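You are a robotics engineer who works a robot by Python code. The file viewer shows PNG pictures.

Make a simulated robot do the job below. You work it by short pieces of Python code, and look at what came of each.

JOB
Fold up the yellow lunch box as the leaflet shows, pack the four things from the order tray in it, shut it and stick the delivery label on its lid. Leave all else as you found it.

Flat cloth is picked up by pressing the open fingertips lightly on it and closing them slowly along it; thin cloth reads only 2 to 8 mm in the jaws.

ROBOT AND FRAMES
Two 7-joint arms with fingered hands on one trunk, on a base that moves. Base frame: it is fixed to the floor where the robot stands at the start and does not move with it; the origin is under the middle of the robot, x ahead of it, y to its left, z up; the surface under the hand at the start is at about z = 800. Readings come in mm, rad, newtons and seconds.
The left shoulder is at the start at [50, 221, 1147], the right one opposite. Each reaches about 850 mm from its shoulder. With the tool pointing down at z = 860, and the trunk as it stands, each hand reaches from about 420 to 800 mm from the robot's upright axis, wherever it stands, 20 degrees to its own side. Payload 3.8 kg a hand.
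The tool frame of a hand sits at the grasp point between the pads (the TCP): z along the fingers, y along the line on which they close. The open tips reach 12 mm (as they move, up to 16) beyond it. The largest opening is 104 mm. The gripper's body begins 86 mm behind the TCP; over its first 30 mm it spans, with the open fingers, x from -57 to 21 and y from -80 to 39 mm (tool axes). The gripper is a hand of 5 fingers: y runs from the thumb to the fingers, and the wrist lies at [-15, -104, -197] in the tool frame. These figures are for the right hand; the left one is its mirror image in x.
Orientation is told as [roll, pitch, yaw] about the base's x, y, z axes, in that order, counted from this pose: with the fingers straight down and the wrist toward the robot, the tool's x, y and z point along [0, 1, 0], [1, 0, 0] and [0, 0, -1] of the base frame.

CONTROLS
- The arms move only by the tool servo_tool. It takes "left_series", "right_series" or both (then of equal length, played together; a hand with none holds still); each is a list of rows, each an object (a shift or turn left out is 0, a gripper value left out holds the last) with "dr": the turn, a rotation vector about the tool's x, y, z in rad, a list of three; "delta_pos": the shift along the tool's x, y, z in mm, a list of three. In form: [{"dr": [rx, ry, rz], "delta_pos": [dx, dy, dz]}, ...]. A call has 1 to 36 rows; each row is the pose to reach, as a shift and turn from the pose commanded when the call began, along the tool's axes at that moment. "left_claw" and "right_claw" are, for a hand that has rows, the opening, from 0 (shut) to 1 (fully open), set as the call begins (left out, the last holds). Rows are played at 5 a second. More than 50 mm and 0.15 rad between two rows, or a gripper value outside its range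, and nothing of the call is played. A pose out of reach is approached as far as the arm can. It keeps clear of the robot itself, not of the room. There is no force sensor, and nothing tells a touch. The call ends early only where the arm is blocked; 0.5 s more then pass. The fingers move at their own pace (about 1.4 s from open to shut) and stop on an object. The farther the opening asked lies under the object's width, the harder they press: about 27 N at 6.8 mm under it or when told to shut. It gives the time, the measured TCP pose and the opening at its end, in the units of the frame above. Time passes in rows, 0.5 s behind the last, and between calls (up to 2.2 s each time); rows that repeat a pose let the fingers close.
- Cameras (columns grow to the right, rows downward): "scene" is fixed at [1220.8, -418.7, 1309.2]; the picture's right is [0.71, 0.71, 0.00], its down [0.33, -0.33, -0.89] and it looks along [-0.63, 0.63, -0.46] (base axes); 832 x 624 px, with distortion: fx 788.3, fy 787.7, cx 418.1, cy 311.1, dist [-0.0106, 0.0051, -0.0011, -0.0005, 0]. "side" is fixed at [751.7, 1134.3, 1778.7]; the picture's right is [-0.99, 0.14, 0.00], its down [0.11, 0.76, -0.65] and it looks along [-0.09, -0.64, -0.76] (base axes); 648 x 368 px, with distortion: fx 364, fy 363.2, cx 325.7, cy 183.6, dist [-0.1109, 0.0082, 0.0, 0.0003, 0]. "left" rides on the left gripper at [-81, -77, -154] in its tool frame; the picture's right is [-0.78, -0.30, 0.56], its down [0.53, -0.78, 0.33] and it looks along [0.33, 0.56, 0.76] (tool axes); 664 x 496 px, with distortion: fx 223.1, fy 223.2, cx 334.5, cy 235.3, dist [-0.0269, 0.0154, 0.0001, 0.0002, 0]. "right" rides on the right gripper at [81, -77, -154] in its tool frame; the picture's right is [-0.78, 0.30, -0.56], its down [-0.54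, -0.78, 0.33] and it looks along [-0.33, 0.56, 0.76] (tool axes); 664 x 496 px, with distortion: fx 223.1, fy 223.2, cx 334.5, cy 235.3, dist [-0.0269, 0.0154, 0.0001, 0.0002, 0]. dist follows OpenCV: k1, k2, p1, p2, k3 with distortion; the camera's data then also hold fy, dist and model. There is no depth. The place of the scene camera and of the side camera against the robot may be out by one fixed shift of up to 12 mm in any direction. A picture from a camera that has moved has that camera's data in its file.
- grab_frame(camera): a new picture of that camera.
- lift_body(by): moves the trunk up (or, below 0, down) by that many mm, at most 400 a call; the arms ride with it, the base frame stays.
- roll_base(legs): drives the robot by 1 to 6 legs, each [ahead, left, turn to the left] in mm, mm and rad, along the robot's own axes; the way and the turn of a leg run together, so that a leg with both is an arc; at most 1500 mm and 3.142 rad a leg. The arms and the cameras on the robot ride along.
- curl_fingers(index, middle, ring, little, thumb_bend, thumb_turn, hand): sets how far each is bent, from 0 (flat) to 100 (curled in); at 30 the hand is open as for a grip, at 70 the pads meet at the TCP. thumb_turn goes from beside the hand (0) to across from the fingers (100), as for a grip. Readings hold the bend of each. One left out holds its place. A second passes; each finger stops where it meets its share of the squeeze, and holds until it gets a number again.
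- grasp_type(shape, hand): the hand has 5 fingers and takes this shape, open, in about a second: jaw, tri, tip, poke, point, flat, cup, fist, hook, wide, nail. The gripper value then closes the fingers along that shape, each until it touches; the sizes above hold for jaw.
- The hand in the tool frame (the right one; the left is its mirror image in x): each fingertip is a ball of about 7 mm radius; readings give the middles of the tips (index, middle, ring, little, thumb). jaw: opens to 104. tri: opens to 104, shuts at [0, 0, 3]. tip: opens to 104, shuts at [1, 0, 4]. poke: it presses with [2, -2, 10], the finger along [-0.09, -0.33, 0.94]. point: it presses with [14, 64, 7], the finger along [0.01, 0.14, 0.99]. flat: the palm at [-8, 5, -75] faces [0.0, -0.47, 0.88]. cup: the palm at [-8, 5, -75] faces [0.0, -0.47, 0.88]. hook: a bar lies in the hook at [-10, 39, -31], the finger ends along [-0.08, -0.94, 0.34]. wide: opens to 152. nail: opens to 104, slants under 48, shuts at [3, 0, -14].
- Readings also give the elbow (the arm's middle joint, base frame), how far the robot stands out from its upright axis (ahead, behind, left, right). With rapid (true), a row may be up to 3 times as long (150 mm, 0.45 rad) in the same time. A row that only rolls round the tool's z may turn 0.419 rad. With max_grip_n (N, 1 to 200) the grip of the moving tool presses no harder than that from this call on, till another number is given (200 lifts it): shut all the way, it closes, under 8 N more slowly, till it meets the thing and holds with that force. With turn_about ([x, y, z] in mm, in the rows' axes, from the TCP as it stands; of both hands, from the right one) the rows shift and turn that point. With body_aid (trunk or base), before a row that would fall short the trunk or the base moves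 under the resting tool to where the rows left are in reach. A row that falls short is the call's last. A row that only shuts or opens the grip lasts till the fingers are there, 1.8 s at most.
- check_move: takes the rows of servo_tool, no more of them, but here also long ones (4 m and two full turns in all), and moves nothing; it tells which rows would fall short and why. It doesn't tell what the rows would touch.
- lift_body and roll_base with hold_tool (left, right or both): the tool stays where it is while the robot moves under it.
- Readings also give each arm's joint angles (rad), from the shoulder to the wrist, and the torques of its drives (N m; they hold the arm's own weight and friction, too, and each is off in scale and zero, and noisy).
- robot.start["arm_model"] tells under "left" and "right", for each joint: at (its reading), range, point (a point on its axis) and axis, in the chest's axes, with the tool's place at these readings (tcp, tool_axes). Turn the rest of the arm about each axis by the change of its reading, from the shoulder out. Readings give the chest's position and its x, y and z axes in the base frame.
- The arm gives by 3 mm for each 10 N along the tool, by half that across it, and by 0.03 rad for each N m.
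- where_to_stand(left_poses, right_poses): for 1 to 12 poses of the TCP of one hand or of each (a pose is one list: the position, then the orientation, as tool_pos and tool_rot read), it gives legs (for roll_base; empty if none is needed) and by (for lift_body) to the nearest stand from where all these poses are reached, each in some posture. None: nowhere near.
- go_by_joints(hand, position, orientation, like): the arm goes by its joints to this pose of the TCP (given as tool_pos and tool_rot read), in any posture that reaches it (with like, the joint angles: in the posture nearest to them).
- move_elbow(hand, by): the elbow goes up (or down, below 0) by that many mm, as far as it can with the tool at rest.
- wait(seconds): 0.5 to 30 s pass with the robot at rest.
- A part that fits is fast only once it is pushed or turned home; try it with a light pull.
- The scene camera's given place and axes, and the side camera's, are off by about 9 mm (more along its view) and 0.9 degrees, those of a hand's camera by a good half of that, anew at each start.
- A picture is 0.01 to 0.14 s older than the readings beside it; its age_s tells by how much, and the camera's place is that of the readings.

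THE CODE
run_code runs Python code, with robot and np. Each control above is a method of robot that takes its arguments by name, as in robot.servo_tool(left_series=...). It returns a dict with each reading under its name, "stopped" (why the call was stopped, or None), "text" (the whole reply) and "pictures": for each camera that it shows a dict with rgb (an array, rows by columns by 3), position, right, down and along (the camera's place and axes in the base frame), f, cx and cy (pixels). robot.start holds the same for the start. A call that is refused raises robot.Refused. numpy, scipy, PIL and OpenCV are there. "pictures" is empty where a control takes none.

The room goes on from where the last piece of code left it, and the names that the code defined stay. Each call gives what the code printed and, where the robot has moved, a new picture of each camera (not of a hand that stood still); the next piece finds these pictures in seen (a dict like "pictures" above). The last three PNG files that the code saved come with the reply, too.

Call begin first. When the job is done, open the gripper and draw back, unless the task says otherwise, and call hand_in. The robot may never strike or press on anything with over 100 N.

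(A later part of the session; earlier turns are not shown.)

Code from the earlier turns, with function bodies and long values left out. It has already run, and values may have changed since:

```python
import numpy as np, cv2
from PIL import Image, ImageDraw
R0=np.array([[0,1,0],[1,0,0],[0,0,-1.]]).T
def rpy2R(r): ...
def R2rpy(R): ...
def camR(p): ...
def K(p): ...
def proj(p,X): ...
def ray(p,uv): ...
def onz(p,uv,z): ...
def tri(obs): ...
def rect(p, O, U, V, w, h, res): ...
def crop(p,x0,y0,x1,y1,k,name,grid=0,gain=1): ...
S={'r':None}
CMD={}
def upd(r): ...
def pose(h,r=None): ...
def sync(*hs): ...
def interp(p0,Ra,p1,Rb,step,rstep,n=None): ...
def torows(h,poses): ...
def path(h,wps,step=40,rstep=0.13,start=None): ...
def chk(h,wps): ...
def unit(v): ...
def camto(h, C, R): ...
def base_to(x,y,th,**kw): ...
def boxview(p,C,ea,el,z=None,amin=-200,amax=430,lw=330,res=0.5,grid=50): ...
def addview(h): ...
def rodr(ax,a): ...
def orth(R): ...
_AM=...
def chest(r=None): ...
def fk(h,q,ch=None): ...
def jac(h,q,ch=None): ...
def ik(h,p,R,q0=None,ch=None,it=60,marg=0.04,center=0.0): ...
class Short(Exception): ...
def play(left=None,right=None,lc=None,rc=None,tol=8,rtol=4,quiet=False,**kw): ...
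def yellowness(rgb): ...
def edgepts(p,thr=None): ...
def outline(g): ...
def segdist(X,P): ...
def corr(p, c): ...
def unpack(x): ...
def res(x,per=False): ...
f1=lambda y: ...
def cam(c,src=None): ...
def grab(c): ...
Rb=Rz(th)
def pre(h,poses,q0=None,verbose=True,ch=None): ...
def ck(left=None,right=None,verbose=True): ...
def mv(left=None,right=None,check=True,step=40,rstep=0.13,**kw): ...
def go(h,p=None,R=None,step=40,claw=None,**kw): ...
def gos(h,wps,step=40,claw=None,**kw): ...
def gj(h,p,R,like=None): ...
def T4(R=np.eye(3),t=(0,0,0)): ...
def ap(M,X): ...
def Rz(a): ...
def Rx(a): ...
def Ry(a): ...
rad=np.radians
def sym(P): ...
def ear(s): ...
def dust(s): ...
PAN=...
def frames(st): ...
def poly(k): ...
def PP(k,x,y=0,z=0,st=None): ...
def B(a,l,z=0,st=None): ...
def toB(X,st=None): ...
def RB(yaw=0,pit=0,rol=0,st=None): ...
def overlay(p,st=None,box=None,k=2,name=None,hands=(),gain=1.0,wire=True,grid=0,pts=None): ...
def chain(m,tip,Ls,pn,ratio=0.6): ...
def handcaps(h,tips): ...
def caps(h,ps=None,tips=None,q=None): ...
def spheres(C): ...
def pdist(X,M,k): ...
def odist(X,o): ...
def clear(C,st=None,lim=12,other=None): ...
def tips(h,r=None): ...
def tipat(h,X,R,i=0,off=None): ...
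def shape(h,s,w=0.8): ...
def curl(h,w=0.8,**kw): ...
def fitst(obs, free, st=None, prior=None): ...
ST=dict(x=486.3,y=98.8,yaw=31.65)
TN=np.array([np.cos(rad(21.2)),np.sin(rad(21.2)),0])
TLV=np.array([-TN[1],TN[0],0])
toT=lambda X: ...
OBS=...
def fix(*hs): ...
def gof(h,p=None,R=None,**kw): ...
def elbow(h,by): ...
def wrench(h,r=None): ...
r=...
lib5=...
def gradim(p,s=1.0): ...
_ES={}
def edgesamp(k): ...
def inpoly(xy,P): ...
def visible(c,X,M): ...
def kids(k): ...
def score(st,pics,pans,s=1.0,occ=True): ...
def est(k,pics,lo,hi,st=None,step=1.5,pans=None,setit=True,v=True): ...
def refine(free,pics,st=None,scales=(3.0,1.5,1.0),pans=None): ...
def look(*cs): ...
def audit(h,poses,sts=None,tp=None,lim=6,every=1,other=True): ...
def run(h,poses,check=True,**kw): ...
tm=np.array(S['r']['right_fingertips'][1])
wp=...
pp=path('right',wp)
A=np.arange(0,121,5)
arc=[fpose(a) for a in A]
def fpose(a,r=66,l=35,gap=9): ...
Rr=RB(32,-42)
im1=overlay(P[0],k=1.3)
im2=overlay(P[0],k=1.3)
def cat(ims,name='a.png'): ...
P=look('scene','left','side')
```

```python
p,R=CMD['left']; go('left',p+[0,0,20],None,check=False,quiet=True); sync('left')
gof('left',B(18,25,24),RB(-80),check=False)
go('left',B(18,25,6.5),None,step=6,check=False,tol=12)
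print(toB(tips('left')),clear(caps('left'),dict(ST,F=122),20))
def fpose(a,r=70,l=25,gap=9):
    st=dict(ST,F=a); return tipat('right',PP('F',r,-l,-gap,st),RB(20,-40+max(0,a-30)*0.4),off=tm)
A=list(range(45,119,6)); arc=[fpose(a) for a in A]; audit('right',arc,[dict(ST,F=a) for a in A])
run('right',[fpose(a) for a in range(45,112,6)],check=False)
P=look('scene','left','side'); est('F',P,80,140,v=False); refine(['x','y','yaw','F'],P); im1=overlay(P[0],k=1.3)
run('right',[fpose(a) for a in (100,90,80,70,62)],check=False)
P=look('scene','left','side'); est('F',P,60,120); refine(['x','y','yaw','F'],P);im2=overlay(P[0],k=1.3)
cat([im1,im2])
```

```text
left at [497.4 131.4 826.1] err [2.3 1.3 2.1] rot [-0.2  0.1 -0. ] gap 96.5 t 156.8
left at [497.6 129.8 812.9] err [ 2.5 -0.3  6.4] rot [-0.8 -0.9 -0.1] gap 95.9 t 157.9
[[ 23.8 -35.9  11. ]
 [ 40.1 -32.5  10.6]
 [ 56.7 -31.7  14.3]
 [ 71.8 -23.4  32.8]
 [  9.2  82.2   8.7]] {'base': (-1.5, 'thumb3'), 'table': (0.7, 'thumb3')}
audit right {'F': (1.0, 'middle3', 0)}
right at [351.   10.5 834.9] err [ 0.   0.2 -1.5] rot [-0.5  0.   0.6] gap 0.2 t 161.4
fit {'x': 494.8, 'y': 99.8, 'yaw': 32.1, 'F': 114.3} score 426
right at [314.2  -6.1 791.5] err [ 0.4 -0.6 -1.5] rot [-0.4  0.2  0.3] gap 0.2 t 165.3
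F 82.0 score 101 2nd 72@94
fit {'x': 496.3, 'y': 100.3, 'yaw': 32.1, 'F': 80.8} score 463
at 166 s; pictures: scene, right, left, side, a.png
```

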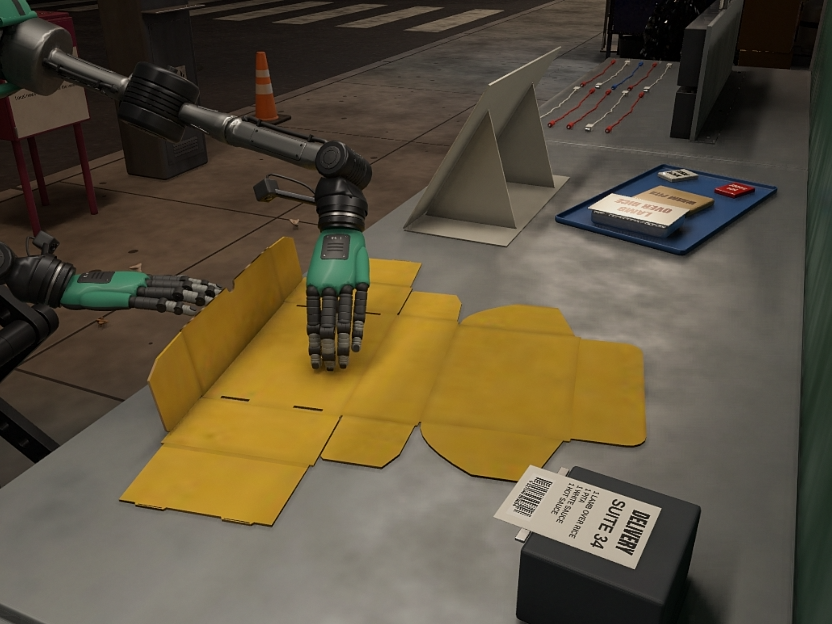

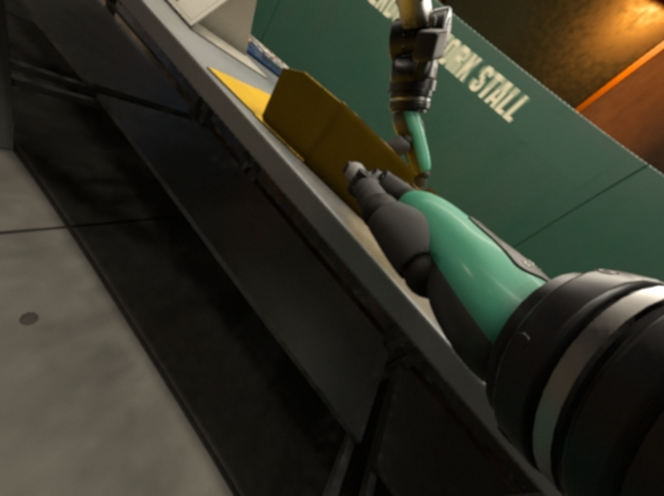

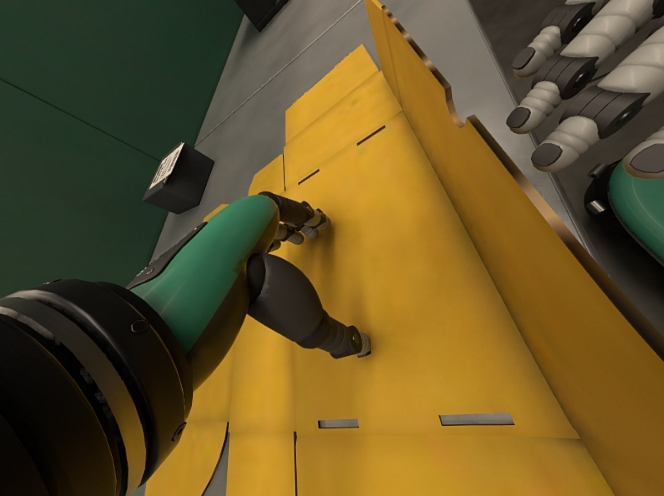

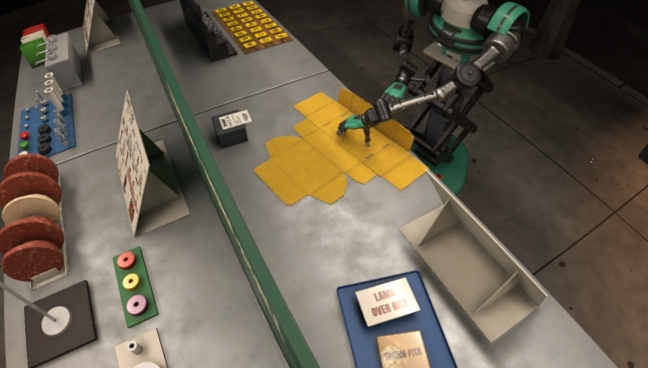

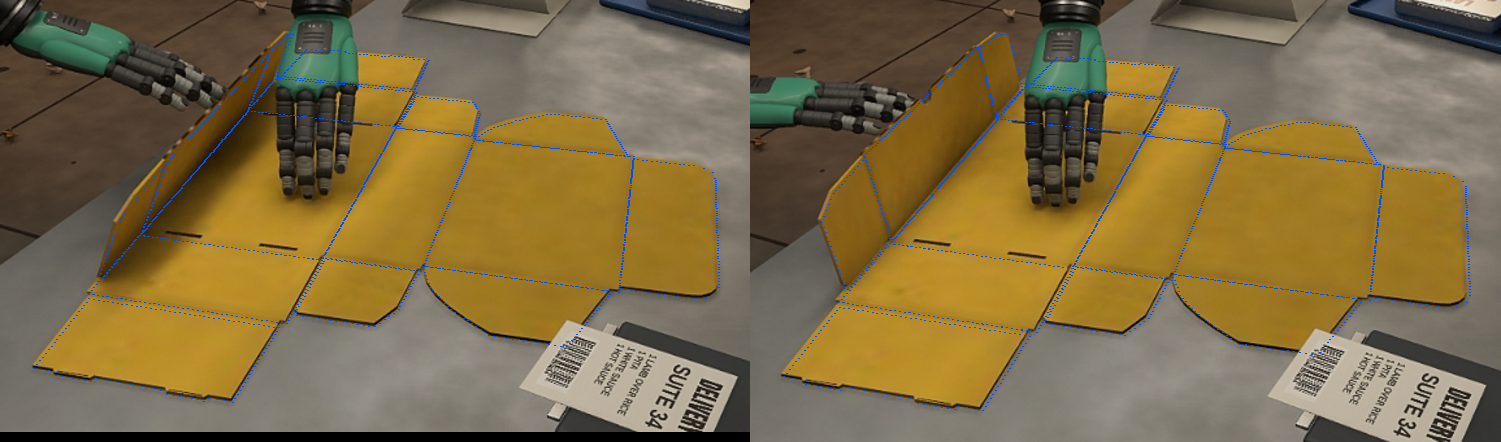

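```python
refine(['x','y','yaw','F'],[P[0]])
ST.update(x=493.3,y=99.3)
run('right',[fpose(a) for a in list(range(70,113,7))+[117,117]],check=False)
P=look('scene','left','side'); est('F',P,80,140)
run('right',[fpose(a) for a in (105,95,85,75,62)],check=False)
p,R=CMD['right']; go('right',p+Rb@[-30,-60,60],None,check=False)
p,R=CMD['left']; go('left',p+[0,0,25],None,check=False,quiet=True,tol=12); sync('left')
P=look('scene','left','side'); est('F',P,60,120); refine(['x','y','yaw','F'],P[:1]); 
cat([overlay(P[0],k=1.5),overlay(P[1],k=1.3,box=[200,0,664,496])])
```

```text
fit {'x': 494.3, 'y': 99.8, 'yaw': 32.1, 'F': 81.2} score 245
right at [355.5  13.7 837.4] err [-0.2 -0.1 -1.2] rot [-0.2 -0.3  0.6] gap 0.2 t 170.1
F 119.5 score 107 2nd 66@126
right at [312.3  -5.5 790.4] err [-0.   0.5 -2.6] rot [-0.2  0.1  0.5] gap 0.2 t 172.9
right at [317.7 -70.9 851.1] err [-0.5  1.9 -1.9] rot [-0.3  0.1  0.3] gap 0.2 t 174.2
F 88.0 score 112 2nd 70@96
fit {'x': 494.3, 'y': 99.3, 'yaw': 32.1, 'F': 87.6} score 235
at 175 s; pictures: scene, right, left, side, a.png
```

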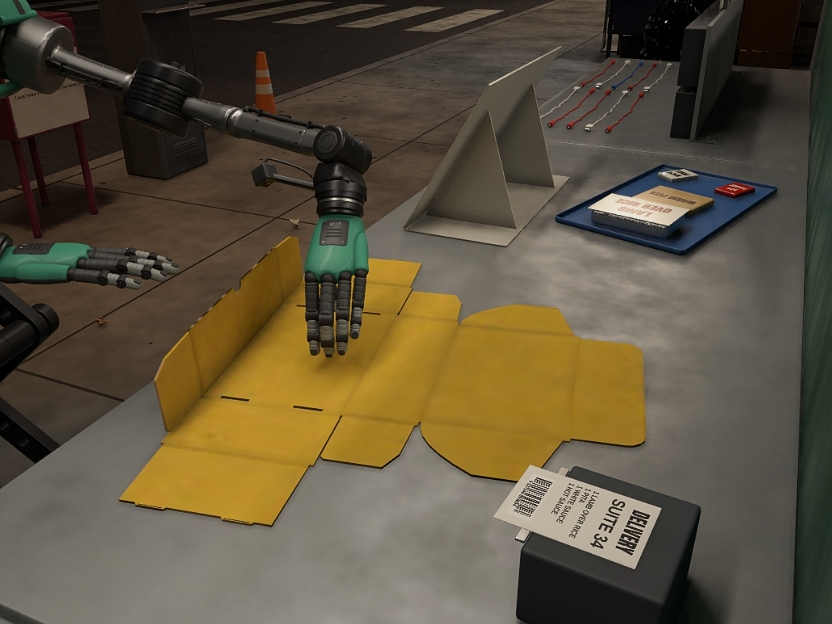

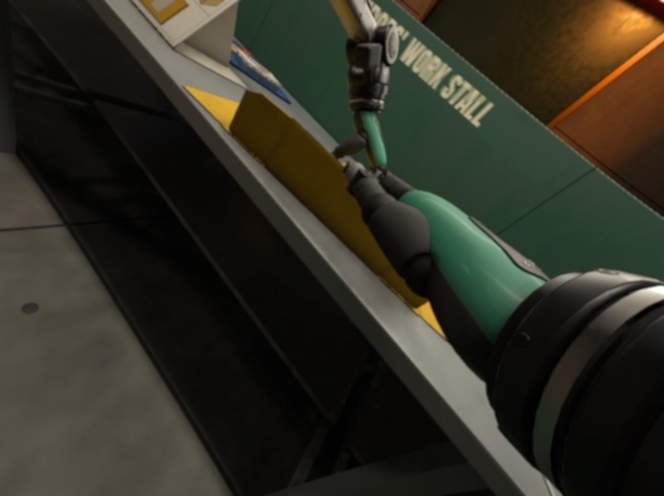

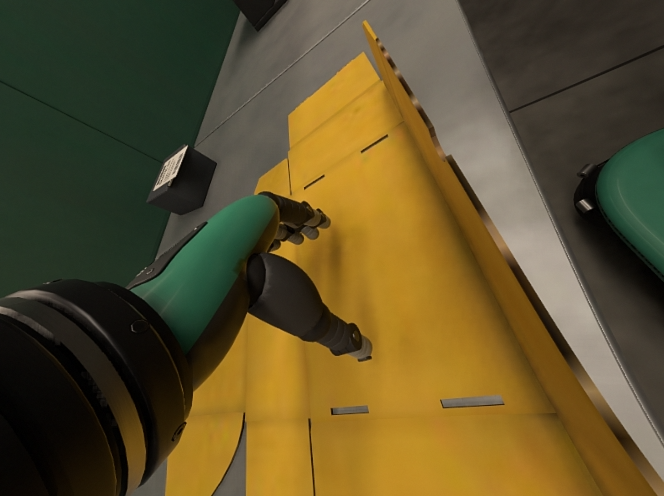

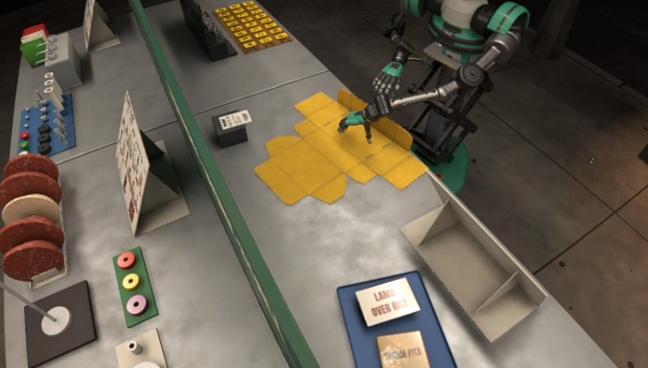

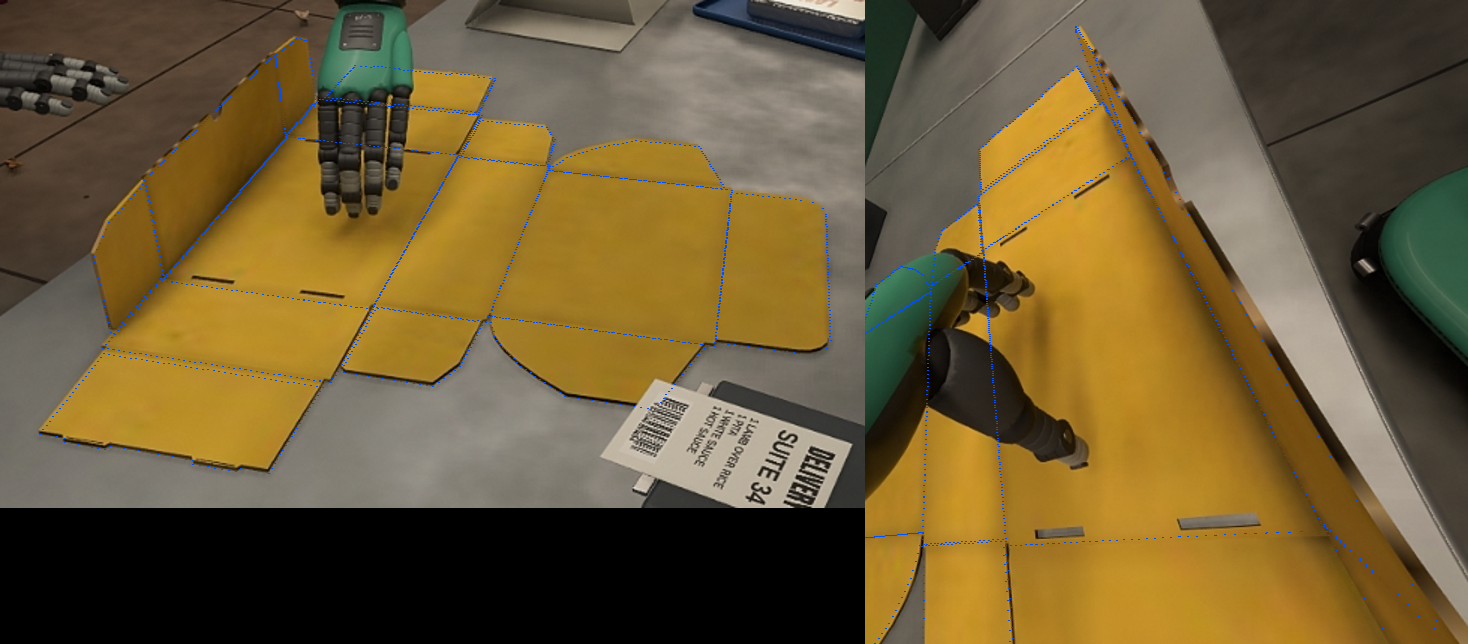

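```python
JAW={'right':np.array([[6,58.5,3.3],[-10.8,58.6,4.2],[-27.8,59.5,0.3],[-43,57,-19.2],[0,-58.5,2.3]])}
JAW['left']=JAW['right']*[-1,1,1]
def jawtips(h,c):
    sh=np.array([[6,7,4],[-11,7,4],[-27,8,0],[-42,10,-12],[0,-8,3.]])*([1,1,1] if h=='right' else [-1,1,1])
    return sh+(JAW[h]-sh)*c
def chest_at(x,y,th,z=1153):
    R=Rz(th)@Ry(0.14); return np.array([x,y,0])+Rz(th)@[12,0,0]+[0,0,z],R
def tr(h,poses,ch=None,q0=None,v=True):
    q=np.array(q0 if q0 is not None else [1.0,0.7,-0.6,1.7,0.8,-1.2,0.5]); W=0;M=9;Q=[];ez=1e9
    for k,(p,R) in enumerate(poses):
        q,e,er=ik(h,p,R,q,ch=ch,center=0.08,it=80 if k==0 else 40); Q.append(q); W=max(W,e+300*er)
        m=np.minimum(q-_AM[h]['rng'][:,0],_AM[h]['rng'][:,1]-q); M=min(M,m.min()); ez=min(ez,fk(h,q,ch)[2][3][2])
    if v: print(h,'err %.1f margin %.2f elbow z %.0f'%(W,M,ez),np.round(Q[0],1).tolist(),np.round(Q[-1],1).tolist())
    return W,M,Q
def Rax(z,y,st=None):
    z=unit(z); y=np.asarray(y,float); y=unit(y-z*(y@z)); return Rz(rad((st or ST)['yaw']))@np.array([np.cross(y,z),y,z]).T
st120=dict(ST,K=121,lid=18,DR=8)
for yaw,rol,pit,a,l in [(-80,0,0,-30,25),(-60,0,0,-25,25),(-60,10,0,-25,25),(-60,15,-10,-20,40),(-80,15,-15,-20,40)]:
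    for rs in (1,-1):
        R=RB(yaw,pit,rol*rs); print(yaw,rol*rs,pit,a,clear(caps('left',(B(a,l,13),R),JAW['left']),st120,12), toB(B(a,l,13)+R@[15,-104,-197]))
        if rol==0: break
```

```text
-80 0 0 -30 {'base': (-0.6, 'middle3'), 'K': (11.5, 'little1'), 'lid': (-22.6, 'cam'), 'DL': (-5.9, 'cam'), 'T': (-21.5, 'cam'), 'table': (1.6, 'middle3')} [-33.3 130.  210. ]
-60 0 0 -25 {'base': (-0.6, 'middle3'), 'K': (-0.1, 'little1'), 'lid': (-25.2, 'wrist'), 'DL': (-11.7, 'wrist'), 'T': (-11.9, 'cam'), 'table': (1.6, 'middle3')} [-64.  122.6 210. ]
-60 10 0 -25 {'base': (-0.7, 'index3'), 'F': (6.1, 'thumb1'), 'K': (7.0, 'little2'), 'lid': (-38.9, 'wrist'), 'DL': (-10.7, 'wrist'), 'T': (-32.8, 'wrist'), 'table': (1.5, 'index3')} [-93.8 105.3 209.6]
-60 -10 0 -25 {'base': (-2.4, 'middle3'), 'K': (-7.4, 'little1'), 'lid': (-24.1, 'cam'), 'DL': (-7.2, 'wrist'), 'T': (-24.9, 'cam'), 'table': (-0.2, 'middle3')} [-34.6 139.6 204.4]
-60 15 -10 -20 {'base': (-8.5, 'thumb3'), 'F': (2.2, 'thumb1'), 'K': (5.5, 'little2'), 'lid': (-16.2, 'wrist'), 'DL': (-15.8, 'wrist'), 'T': (-15.9, 'wrist'), 'table': (-7.3, 'thumb3')} [-119.7  139.6  186.2]
-60 -15 -10 -20 {'base': (-8.5, 'thumb3'), 'K': (-10.1, 'little1'), 'lid': (-15.0, 'palm'), 'DL': (-23.9, 'wrist'), 'T': (-4.7, 'cam'), 'table': (-7.3, 'thumb3')} [-30.7 189.5 178.5]
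-80 15 -15 -20 {'base': (-8.7, 'thumb3'), 'lid': (-19.2, 'wrist'), 'DL': (-29.5, 'wrist'), 'T': (8.5, 'wrist'), 'table': (-12.3, 'thumb3')} [-82.1 182.1 173.6]
-80 -15 -15 -20 {'base': (-8.8, 'thumb3'), 'K': (-10.0, 'little1'), 'lid': (-15.0, 'palm'), 'DL': (-25.0, 'cam'), 'table': (-12.3, 'thumb3')} [ 18.7 197.8 166.1]
at 175 s; pictures: none, as the robot has not moved
```

```python
def kst(K): return dict(ST,K=K,lid=min(17,6+K*0.6),DR=5)
def scoop(K,x=95,y=-150,yaw=20,st=None):
    st=st or kst(K); X=PP('lid',x,y,-9,dict(st)); ph=rad(min(K+st['lid'],100)*0.9)
    n=np.array([np.sin(ph),0,-np.cos(ph)])
    z=np.array([np.sin(rad(yaw)),np.cos(rad(yaw)),-0.15*np.cos(ph)])
    return tipat('right',X,Rax(z,n),off=JAW['right'][1])
Ks=list(range(5,93,6)); ps=[scoop(k) for k in Ks]
for a,l,z in [(-620,0,1153),(-540,-30,1153),(-520,-60,1153),(-520,-60,1080)]:
    b=B(a,l); ch=chest_at(b[0],b[1],rad(ST['yaw']),z); print(a,l,z,'edge dist',360-b@TN)
    tr('right',ps,ch,[1,0.6,-0.5,1,2,-1,-1]); tr('right',ps,ch,[1,0.6,-0.5,1,0,-1,-1]); tr('right',ps,ch,[1,0.6,-0.5,1,-1,1,1])
    tr('left',[(B(-84,30,70),RB(0,0)),(B(-84,30,200),RB(0,0)),(B(-25,25,13),RB(-60,0,10))],ch)
audit('right',ps,[kst(k) for k in Ks],JAW['right'],other=False)
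for K in (80,90): print(K,clear(caps('left',(B(-22,25,13),RB(-60,0,8)),JAW['left']),kst(K),15))
```

```text
-620 0 1153 edge dist 472.0574271218156
right err 173.3 margin 0.04 elbow z 944 [1.4, 0.1, -1.0, 0.1, 1.7, -1.1, 1.5] [0.5, 0.7, -0.5, 1.7, 1.5, -0.2, 0.9]
right err 157.1 margin 0.23 elbow z 956 [1.7, 0.3, -2.3, 0.5, -0.0, 0.8, -1.7] [0.6, 0.8, -0.6, 1.7, -1.5, 0.1, -2.3]
right err 160.6 margin 0.23 elbow z 956 [1.3, 0.3, -1.0, 0.5, -1.5, 1.1, -1.4] [0.6, 0.8, -0.6, 1.7, -1.5, 0.1, -2.3]
left err 0.0 margin 0.28 elbow z 980 [1.0, 0.4, -1.0, 1.8, 0.4, -1.6, 1.0] [1.2, 0.5, -1.3, 1.4, 1.1, -0.9, -0.2]
-540 -30 1153 edge dist 387.8278668164034
right err 73.2 margin 0.39 elbow z 928 [1.4, 0.2, -1.0, 0.4, 1.7, -1.1, 1.7] [0.2, 0.7, -0.3, 2.0, 0.8, -0.2, 1.5]
right err 65.7 margin 0.26 elbow z 910 [1.6, 0.2, -2.3, 0.4, 0.0, 0.9, -1.7] [0.2, 0.6, -0.3, 2.0, -2.2, 0.3, -1.9]
right err 351.7 margin 0.04 elbow z 1088 [1.5, 0.1, -0.9, 0.1, -1.5, 1.1, -1.7] [1.4, 0.2, -0.3, 0.1, -1.4, 1.2, -3.0]
left err 0.1 margin 0.20 elbow z 971 [0.9, 0.6, -1.0, 2.2, 0.4, -1.7, 1.1] [1.2, 0.8, -1.3, 1.8, 1.0, -0.9, -0.0]
-520 -60 1153 edge dist 362.51582927277775
right err 43.3 margin 0.04 elbow z 902 [1.5, 0.1, -1.0, 0.1, 1.8, -1.1, 1.5] [0.2, 0.6, -0.3, 2.1, 0.7, -0.3, 1.5]
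right err 37.2 margin 0.04 elbow z 881 [1.5, 0.1, -2.3, 0.1, -0.0, 1.0, -1.7] [0.1, 0.4, -0.2, 2.1, -2.3, 0.4, -1.9]
right err 45.5 margin 0.25 elbow z 881 [1.3, 0.2, -1.0, 0.5, -1.5, 1.0, -1.4] [0.1, 0.4, -0.2, 2.1, -2.3, 0.4, -1.9]
left err 0.1 margin 0.21 elbow z 975 [0.8, 0.7, -1.0, 2.3, 0.4, -1.7, 1.1] [1.1, 0.9, -1.3, 1.9, 1.0, -0.9, -0.0]
-520 -60 1080 edge dist 362.51582927277775
right err 28.5 margin 0.29 elbow z 832 [1.5, 0.2, -1.0, 0.4, 1.7, -1.1, 1.8] [0.3, 0.6, -0.2, 2.2, 0.6, -0.5, 1.6]
right err 373.1 margin 0.04 elbow z 1033 [1.6, 0.1, -2.2, 0.1, -0.1, 1.1, -1.6] [1.6, 0.2, -0.3, 0.1, -1.4, 1.2, -3.0]
right err 27.7 margin 0.29 elbow z 815 [1.5, 0.3, -1.0, 0.5, -1.5, 1.1, -1.3] [0.2, 0.5, -0.2, 2.2, -2.4, 0.6, -1.7]
left err 0.0 margin 0.19 elbow z 952 [1.1, 0.7, -1.0, 2.3, 0.7, -1.8, 1.2] [1.4, 0.9, -1.4, 2.0, 1.2, -0.9, 0.0]
audit right {'DR': (-9.7, 'ring1', 0)}
80 {'base': (-0.5, 'index3'), 'F': (10.7, 'thumb1'), 'table': (1.7, 'index3')}
90 {'base': (-0.5, 'index3'), 'F': (10.7, 'thumb1'), 'table': (1.7, 'index3')}
at 175 s; pictures: none, as the robot has not moved
```

```python
def T(n,t,z=0): return TN*n+TLV*t+np.array([0,0,800.+z])
def RT(yaw=0,pit=0,rol=0): return Rz(rad(21.2+yaw))@Ry(rad(pit))@Rx(rad(rol))@R0
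mv(left=[(B(0,40,150),None),(B(-60,100,170),RB(-10,0))],right=[(CMD['right'][0]+[0,0,60],None),(T(430,-480,170),RT(10,-30))])
shape('right','jaw',0.5)
p=T(-110,-130); base_to(p[0],p[1],rad(21.2))
gof('left',B(-84,25,125),RB(0,0),claw=0.45)
print(S['r']['left_elbow'],S['r']['left_joint angles'])
go('left',B(-84.5,25,62),RB(0,0),step=20,check=False); fix('left')
r=play(left=[CMD['left']]*3,lc=0,max_grip_n=15); print(r['left_fingertips'])
P=look('scene','left','side'); refine(['x','y','yaw','F'],P[:1])
```

```text
CHECK: right hand would fall short: row 1, 2, 3, 4, 5, 6, 7, 8, 9, 10, 11, 12, 13, 14 (row 1: joint 4 at its end (1 is at the shoulder); short by 17.0 mm and 0.0 rad; another posture of the arm reaches the last pose; with body_aid the robot looks for a place from which the rows are in reach)
left fingertips at the last pose, as now bent (base frame): [[448.0, 169.0, 967.0], [440.0, 184.0, 966.0], [436.0, 200.0, 970.0], [427.0, 213.0, 988.0], [336.0, 130.0, 968.0]]
right fingertips at the last pose, as now bent (base frame): [[632.0, -242.0, 1037.0], [653.0, -256.0, 1038.0], [656.0, -280.0, 1038.0], [647.0, -311.0, 1039.0], [578.0, -242.0, 1037.0]]
Traceback (most recent call last):
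  File "code27", line 4, in <module>
    mv(left=[(B(0,40,150),None),(B(-60,100,170),RB(-10,0))],right=[(CMD['right'][0]+[0,0,60],None),(T(430,-480,170),RT(10,-30))])
    ~~^^^^^^^^^^^^^^^^^^^^^^^^^^^^^^^^^^^^^^^^^^^^^^^^^^^^^^^^^^^^^^^^^^^^^^^^^^^^^^^^^^^^^^^^^^^^^^^^^^^^^^^^^^^^^^^^^^^^^^^^^^^
  File "code15", line 21, in mv
    if check and not ck(**a): raise Short('not in reach; nothing moved')
                              ^^^^^^^^^^^^^^^^^^^^^^^^^^^^^^^^^^^^^^^^^^
Short: not in reach; nothing moved
at 175 s; pictures: scene, side
```

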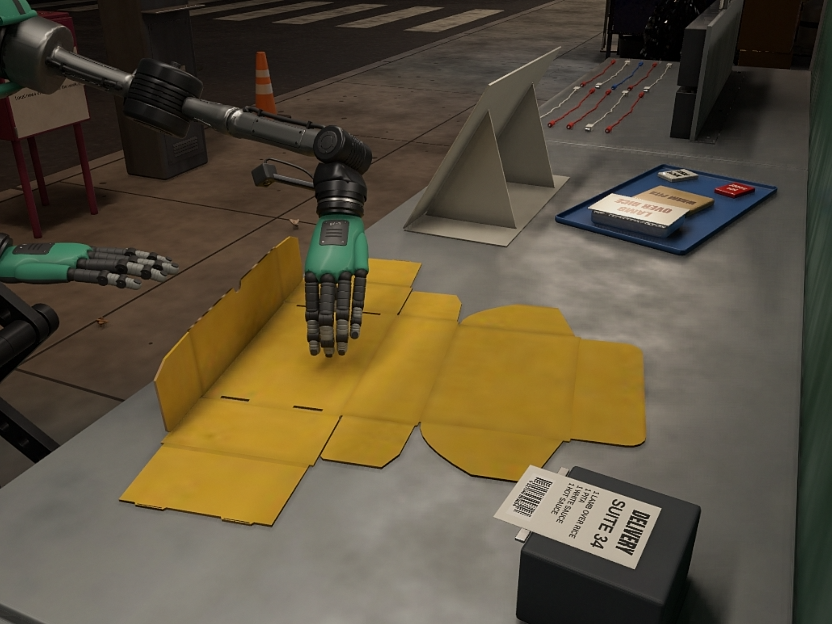

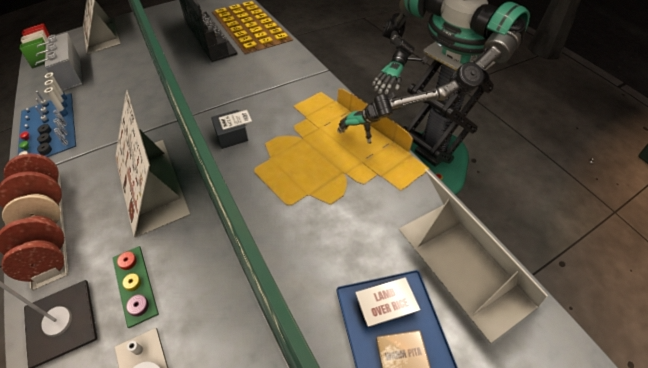

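```python
print(toT(CMD['right'][0]),S['r']['right_joint angles'])
gos('right',[(T(285,-300,80),RT(20,-20)),(T(400,-470,170),RT(10,-25))])
gos('left',[(B(0,40,150),None),(B(-60,100,170),RB(-10,0))])
shape('right','jaw',0.5)
p=T(-110,-130); base_to(p[0],p[1],rad(21.2))
gof('left',B(-84,25,125),RB(0,0),claw=0.45)
print(S['r']['left_elbow'],S['r']['left_joint angles'])
go('left',B(-84.5,25,62),RB(0,0),step=20,check=False); fix('left')
r=play(left=[CMD['left']]*3,lc=0,max_grip_n=15); print(r['left_fingertips'])
P=look('scene','left','side'); refine(['x','y','yaw','F'],P[:1])
```

```text
[ 270.4 -183.   853. ] [-0.079, 0.614, -0.621, 2.484, -0.25, -0.944, 0.644]
CHECK: right hand would fall short: row 1, 2, 3, 4, 5, 6, 7, 8, 9, 10 (row 1: joint 4 at its end (1 is at the shoulder); short by 13.0 mm and 0.017 rad; another posture of the arm reaches the last pose; with body_aid the robot looks for a place from which the rows are in reach)
right fingertips at the last pose, as now bent (base frame): [[605.0, -241.0, 1031.0], [627.0, -254.0, 1031.0], [629.0, -279.0, 1031.0], [620.0, -310.0, 1034.0], [551.0, -241.0, 1035.0]]
Traceback (most recent call last):
  File "code28", line 3, in <module>
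    gos('right',[(T(285,-300,80),RT(20,-20)),(T(400,-470,170),RT(10,-25))])
    ~~~^^^^^^^^^^^^^^^^^^^^^^^^^^^^^^^^^^^^^^^^^^^^^^^^^^^^^^^^^^^^^^^^^^^^
  File "code15", line 24, in gos
    def gos(h,wps,step=40,claw=None,**kw): return mv(**{h:wps,h[0]+'c':claw},step=step,**kw)
                                                  ~~^^^^^^^^^^^^^^^^^^^^^^^^^^^^^^^^^^^^^^^^
  File "code15", line 21, in mv
    if check and not ck(**a): raise Short('not in reach; nothing moved')
                              ^^^^^^^^^^^^^^^^^^^^^^^^^^^^^^^^^^^^^^^^^^
Short: not in reach; nothing moved
at 175 s; pictures: scene, side
```

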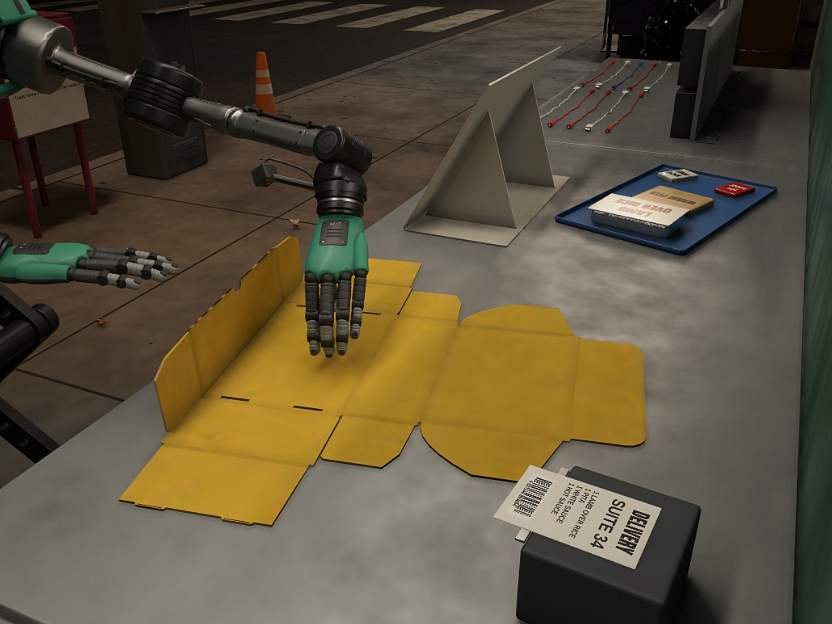

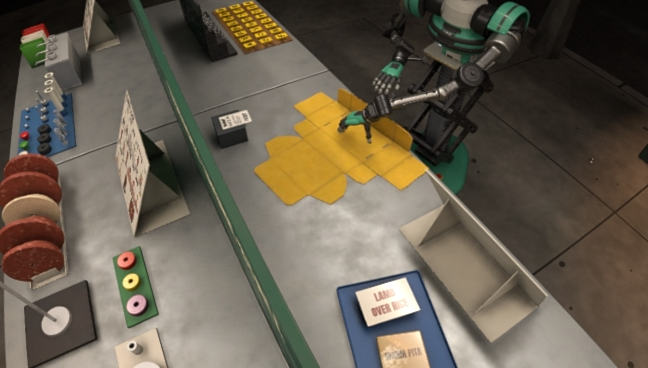

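```python
upd(robot.lift_body(by=100)); sync()
print(toB(tips('right')))
gos('right',[(CMD['right'][0]+T(50,-30,0)-[0,0,800],None),(T(470,-470,170),RT(10,-25))])
gos('left',[(B(0,40,150),None),(B(-60,100,170),RB(-10,0))])
shape('right','jaw',0.5)
upd(robot.lift_body(by=-50)); sync()
p=T(-110,-130); base_to(p[0],p[1],rad(21.2))
gof('left',B(-84,25,125),RB(0,0),claw=0.45)
print(S['r']['left_elbow'],S['r']['left_joint angles'])
go('left',B(-84.5,25,62),RB(0,0),step=20,check=False); fix('left')
r=play(left=[CMD['left']]*3,lc=0,max_grip_n=15); print(r['left_fingertips'])
P=look('scene','left','side'); refine(['x','y','yaw','F'],P[:1])
```

```text
[[-173.   -16.6  214.6]
 [-153.7  -34.8  214.7]
 [-155.7  -58.   215.3]
 [-171.3  -87.2  217.9]
 [-224.1   -5.5  217.3]]
right at [ 607.2 -267.4  970.2] err [-1.   0.8  0.2] rot [0.2 0.1 0.1] gap 0.2 t 180.2
left at [389.2 151.  970.6] err [-1.1 -1.1  0.6] rot [ 0.2 -0.2  0. ] gap 98.1 t 183.2
base [-62.5, -160.6, 0.37]
left at [409.   76.2 925.9] err [-0.9  0.4  0.9] rot [0.3 0.  0.3] gap 45.5 t 191.0
[49.6, 161.8, 975.0] [0.684, 0.206, -0.703, 1.829, 0.04, -1.744, 0.873]
left at [408.4  75.5 862.2] err [-1.  -0.1  0.2] rot [0.3 0.2 0.3] gap 45.5 t 192.3
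left at [410.5  78.  862.9] err [1.1 2.4 0.9] rot [-0.5  0.2 -0.2] gap 45.5 t 192.9
left at [410.4  77.5 862.7] err [1.  1.9 0.7] rot [-0.5  0.2 -0.4] gap 0.0 t 195.3
[[-4.4, 2.1, 4.5], [10.7, 3.8, 2.2], [28.1, 2.2, 0.4], [43.4, 2.0, -12.4], [1.7, -9.5, 2.9]]
fit {'x': 496.3, 'y': 101.3, 'yaw': 32.1, 'F': 86.0} score 238
at 196 s; pictures: scene, right, left, side
```

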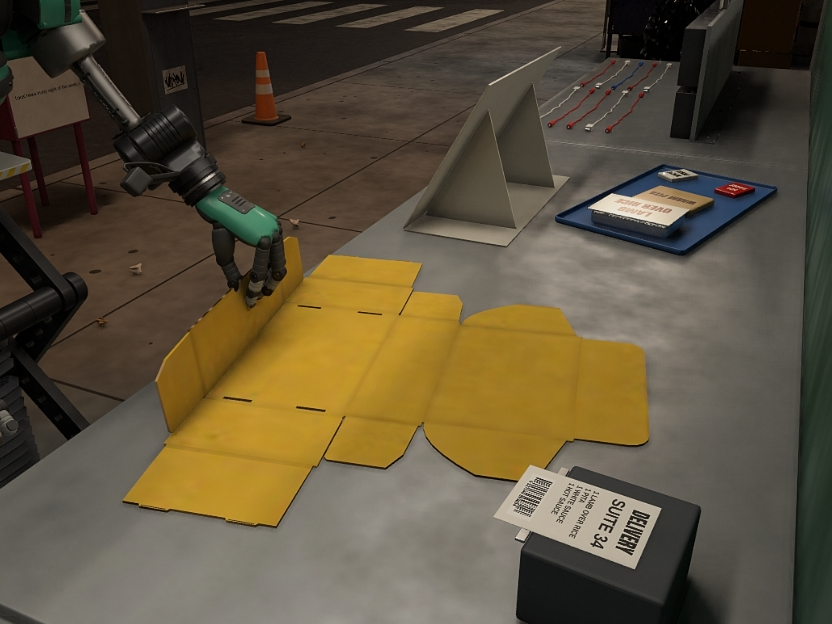

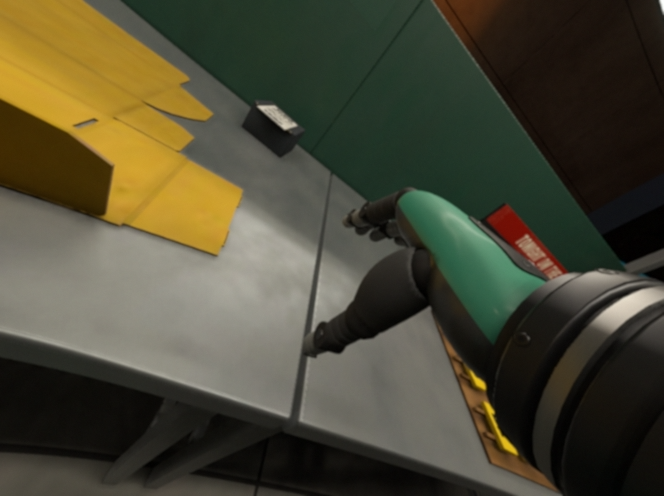

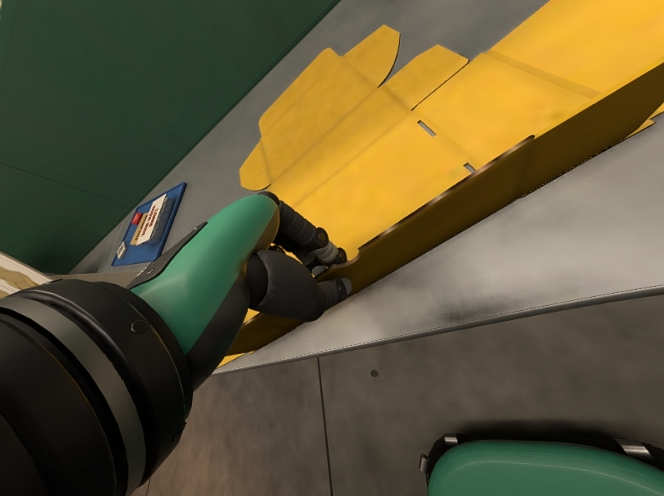

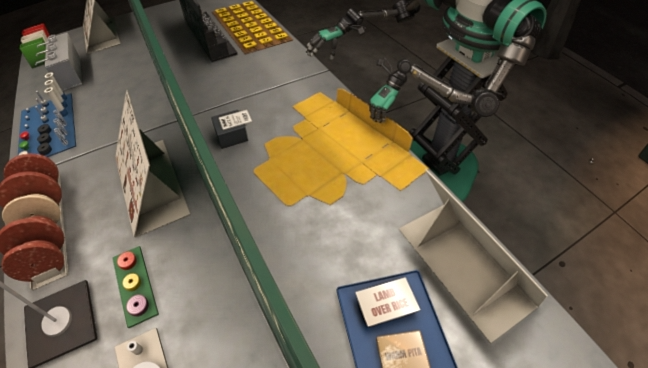

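```python
def carry(h,tgt,n,dz=1.5):
    p,R=CMD[h]; pb=toB(p); Rrel=Rz(-rad(ST['yaw']))@R; out=[];sts=[]
    for k in range(1,n+1):
        s=dict(ST,**{q:ST[q]+(tgt[q]-ST[q])*k/n for q in('x','y','yaw')}); out.append((B(*pb,st=s)+[0,0,dz],Rz(rad(s['yaw']))@Rrel)); sts.append(s)
    return out,sts
def boxobs(sts):
    W={}
    for s in sts:
        M=frames(s); X=np.vstack([ap(M[k],edgesamp(k)[0]) for k in PAN if k[0]!='p'])
        for k in('leaflet','printer','wall','label'): W[k]=min(W.get(k,1e9),round(odist(X,OBS[k]).min()))
    return W
OBS['printer']=([871,-385,800],[990,-268,878]); OBS['label']=([835,-372,872],[960,-282,879])
c=T(485,-35); ps,sts=carry('left',dict(x=c[0],y=c[1],yaw=12),14); print(boxobs(sts))
run('left',ps); ST.update(sts[-1])
P=look('scene','left','side'); refine(['x','y','yaw','F'],[P[0],P[2]],scales=(6.0,3.0,1.5,1.0))
c=T(480,-25); ps,sts=carry('left',dict(x=c[0],y=c[1],yaw=-8.8),14,0); print(boxobs(sts))
run('left',ps); ST.update(sts[-1])
P=look('scene','left','side'); refine(['x','y','yaw','F'],[P[0],P[2]],scales=(6.0,3.0,1.5,1.0))
cat([overlay(P[0],k=1.3)])
```

```text
{'leaflet': 74, 'printer': 61, 'wall': 147, 'label': 87}
left at [374.1 148.2 862.8] err [-0.3 -0.3 -0.7] rot [-0.  -0.1  0.1] gap 0.0 t 201.2
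fit {'x': np.float64(464.3), 'y': np.float64(152.3), 'yaw': 16.5, 'F': 80.4} score 325
{'leaflet': 64, 'printer': 34, 'wall': 159, 'label': 72}
left at [375.6 186.  864.5] err [2.  0.7 1. ] rot [-0.5  0.2 -0.2] gap 0.0 t 206.3
fit {'x': np.float64(460.1), 'y': np.float64(163.8), 'yaw': -1.6, 'F': 81.2} score 314
at 207 s; pictures: scene, left, side, a.png
```

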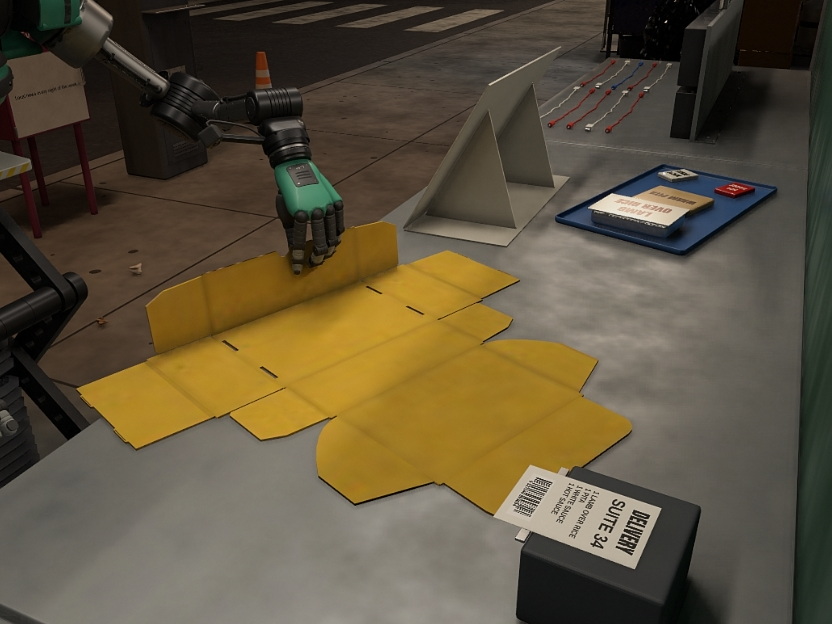

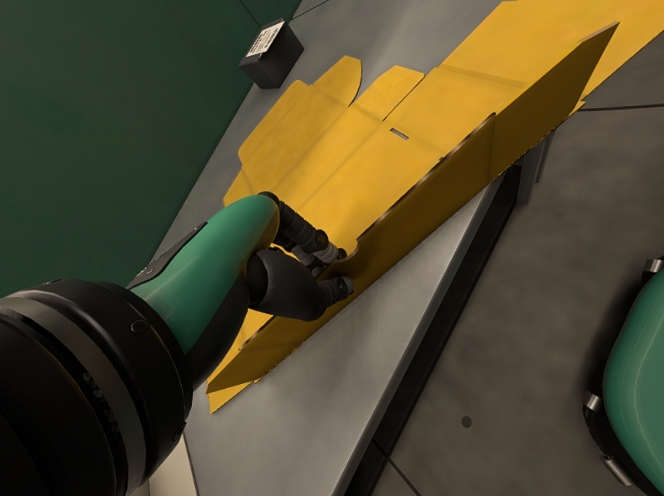

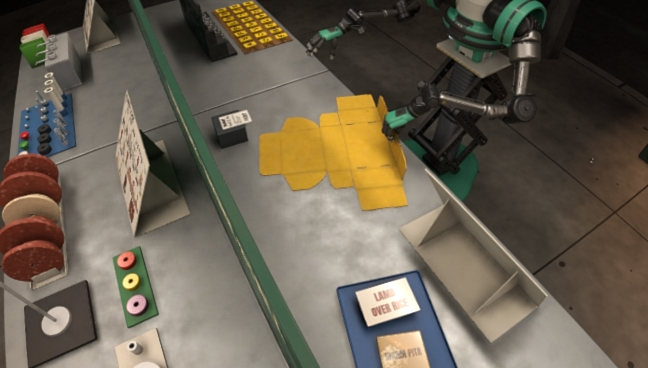

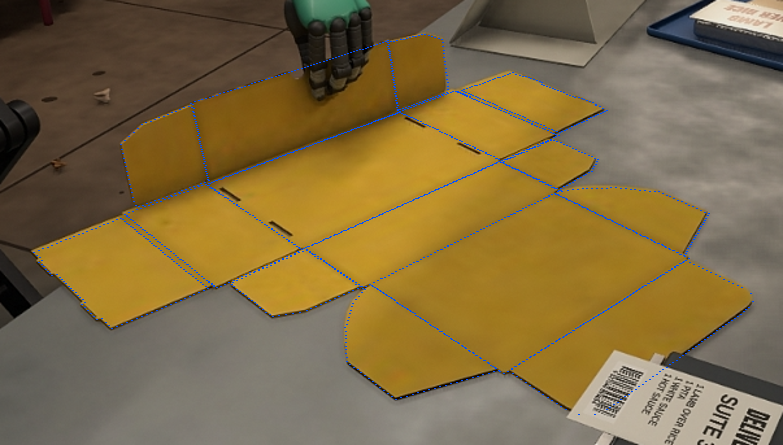

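```python
print(boxobs([ST]),S['r']['left_fingertips'],toB(pose('left')[0]))
p,R=CMD['left']
run('left',[(p+TLV*1.5*k,Rz(-rad(1.5*k))@R) for k in range(1,8)],check=False)
P=look('scene','side'); ST['yaw']-=6; refine(['x','y','yaw','F'],P,scales=(6.0,3.0,1.5,1.0)); print(boxobs([ST]))
ST0=dict(ST); pinch0=CMD['left']
p,R=CMD['left']; eb=Rz(rad(ST['yaw']))
run('left',[(p+eb@[0.8*k,0,10*k],rodr(eb[:,1],rad(0.9*k))@R) for k in range(1,10)],check=False)
P=look('scene','side','right','left'); print(S['r']['left_fingertips'])
ST.update(pitch=14,z=801+68,K=6,lid=6,T=2); ST['x']+=15
refine(['x','y','z','yaw','pitch','roll','F','K','lid','T'],P[:3],scales=(6.0,3.0,1.5,1.0))
cat([overlay(P[0],k=1.3)])
```

```text
{'leaflet': 56, 'printer': 38, 'wall': 162, 'label': 73} [[-4.2, 3.0, 3.7], [11.1, 2.0, 1.7], [26.7, -1.8, -0.8], [43.4, 2.0, -12.4], [1.1, -9.3, 2.6]] [-85.   19.9  64.5]
left at [370. 195. 864.] err [ 0.2 -0.   0.5] rot [-0.4 -0.2  0. ] gap 0.0 t 210.7
fit {'x': np.float64(453.1), 'y': np.float64(163.8), 'yaw': -7.5, 'F': 82.0} score 312
{'leaflet': 60, 'printer': 51, 'wall': 178, 'label': 75}
left at [377.5 195.4 953.8] err [0.5 1.3 0.3] rot [-0.3  0.1 -0.2] gap 0.0 t 214.5
[[-4.9, 3.8, 4.1], [11.0, 3.0, 1.5], [27.1, 0.1, -1.5], [43.4, 2.0, -12.4], [1.7, -8.8, 3.5]]
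fit {'x': np.float64(483.1), 'y': np.float64(144.8), 'z': 867.0, 'yaw': -7.9, 'pitch': 30.5, 'roll': -2.5, 'F': 61.2, 'K': 4.7, 'lid': 13.4, 'T': 43.2} score 174
at 215 s; pictures: scene, left, side, a.png
```

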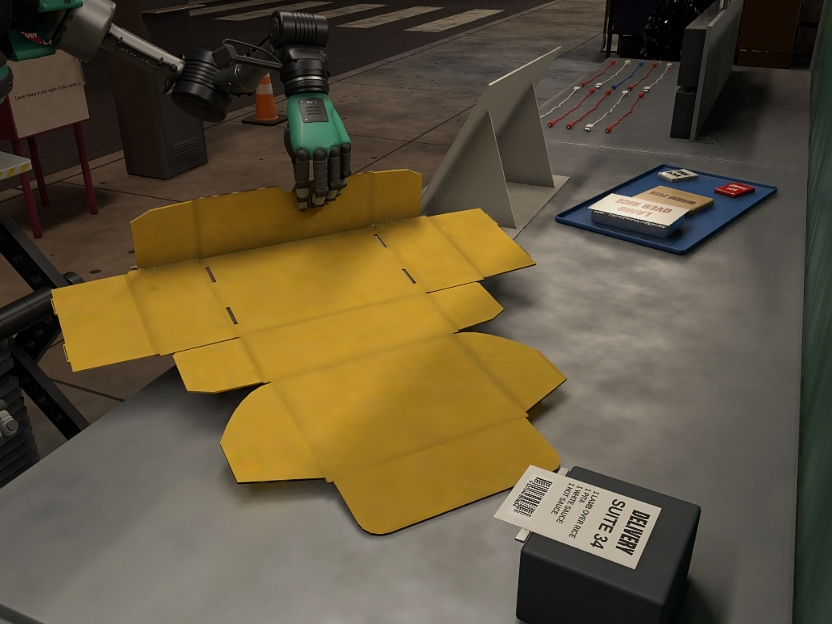

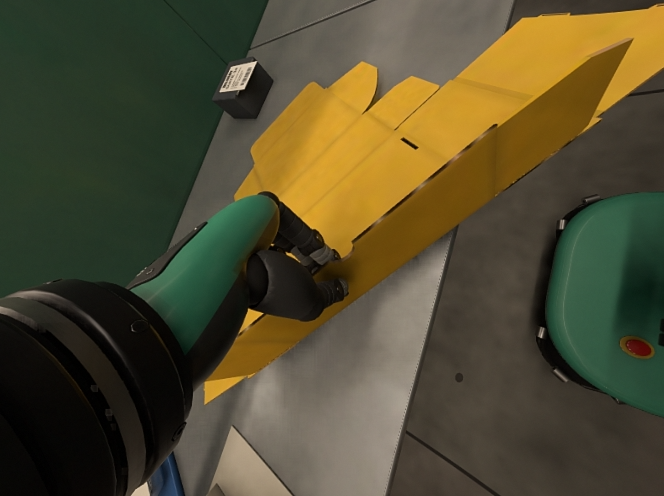

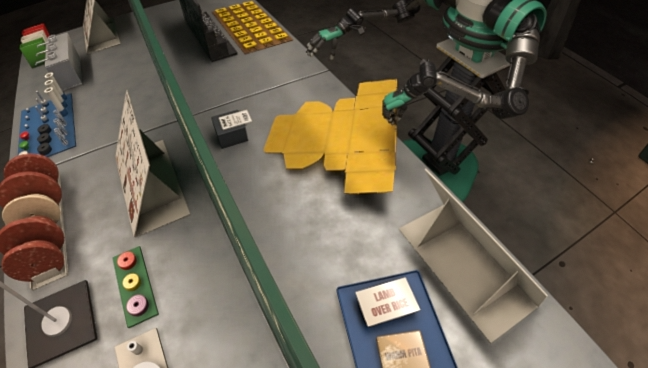

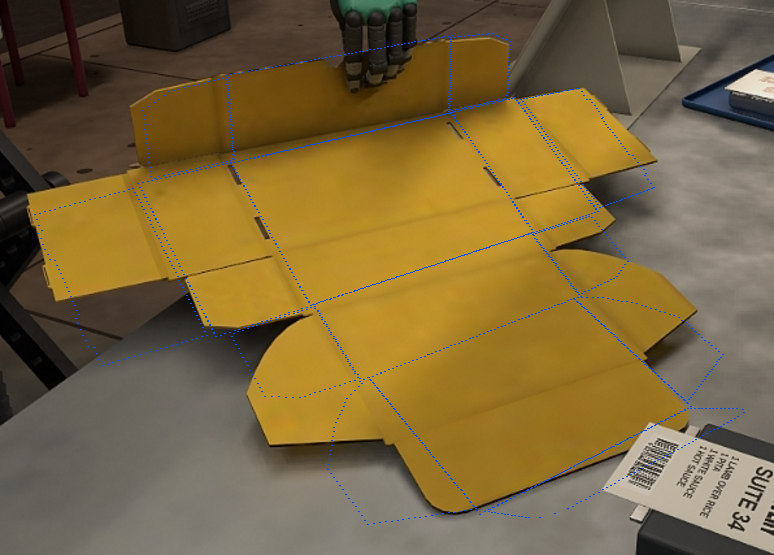

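```python
sc=P[0]; ST=dict(ST0,pitch=10,z=875)
ST=fitst([(sc,'IR',(85.5,-78),(52,289)),(sc,'IR',(85.5,78),(72,372)),(sc,'IL',(85.5,78),(480,208)),(sc,'IL',(85.5,-78),(536,266)),(sc,'DR',(78,70),(220,444)),(sc,'DR',(78,129.5),(238,483)),(sc,'DL',(78,-129.5),(567,379)),(sc,'FR',(80,-68.4),(131,220)),(sc,'KR',(80,68.4),(188,391)),(sc,'KR',(55,80.8),(215,392)),(sc,'lid',(163.4,-116.5),(326,482))],['x','y','z','yaw','pitch','roll','F','K','lid'])
refine(['x','y','z','yaw','pitch','roll','F','K','lid','T','SL','SR'],P[:3],scales=(1.5,1.0))
for n,xy in [('DR',(78,70)),('DR',(78,129.5)),('DR',(0,100)),('KR',(80,68)),('T',(79,-91)),('T',(79,91))]: print(n,xy,toB(PP(n,*xy)))
cat([overlay(P[0],k=1.3)])
```

```text
res [-0.3 -0.4  1.8  0.3  0.5  0.2  0.6 -0.8 -0.3 -1.7 -0.3 -0.3 -0.7  1.1 -1.   0.5 -0.7  0.4 -1.4  0.7  1.8  0.1] {'x': 440.6, 'y': 153.2, 'z': 873.9, 'yaw': -16.5, 'pitch': 13.9, 'roll': -0.2, 'F': 81.2, 'K': 3.2, 'lid': 2.0}
fit {'x': 439.1, 'y': 152.2, 'z': 873.9, 'yaw': -16.2, 'pitch': 13.8, 'roll': -0.2, 'F': 82.0, 'K': 3.0, 'lid': 2.0, 'T': 0.8, 'SL': 1.2, 'SR': 0.4} score 444
DR (78, 70) [ 236.4 -194.5   27.8]
DR (78, 129.5) [ 295.2 -194.4   18.8]
DR (0, 100) [ 266.  -116.5   23. ]
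KR (80, 68) [ 149.1 -204.    41.9]
T (79, -91) [406.9 -90.9   2.5]
T (79, 91) [406.8  91.1   1.9]
at 215 s; pictures: a.png
```

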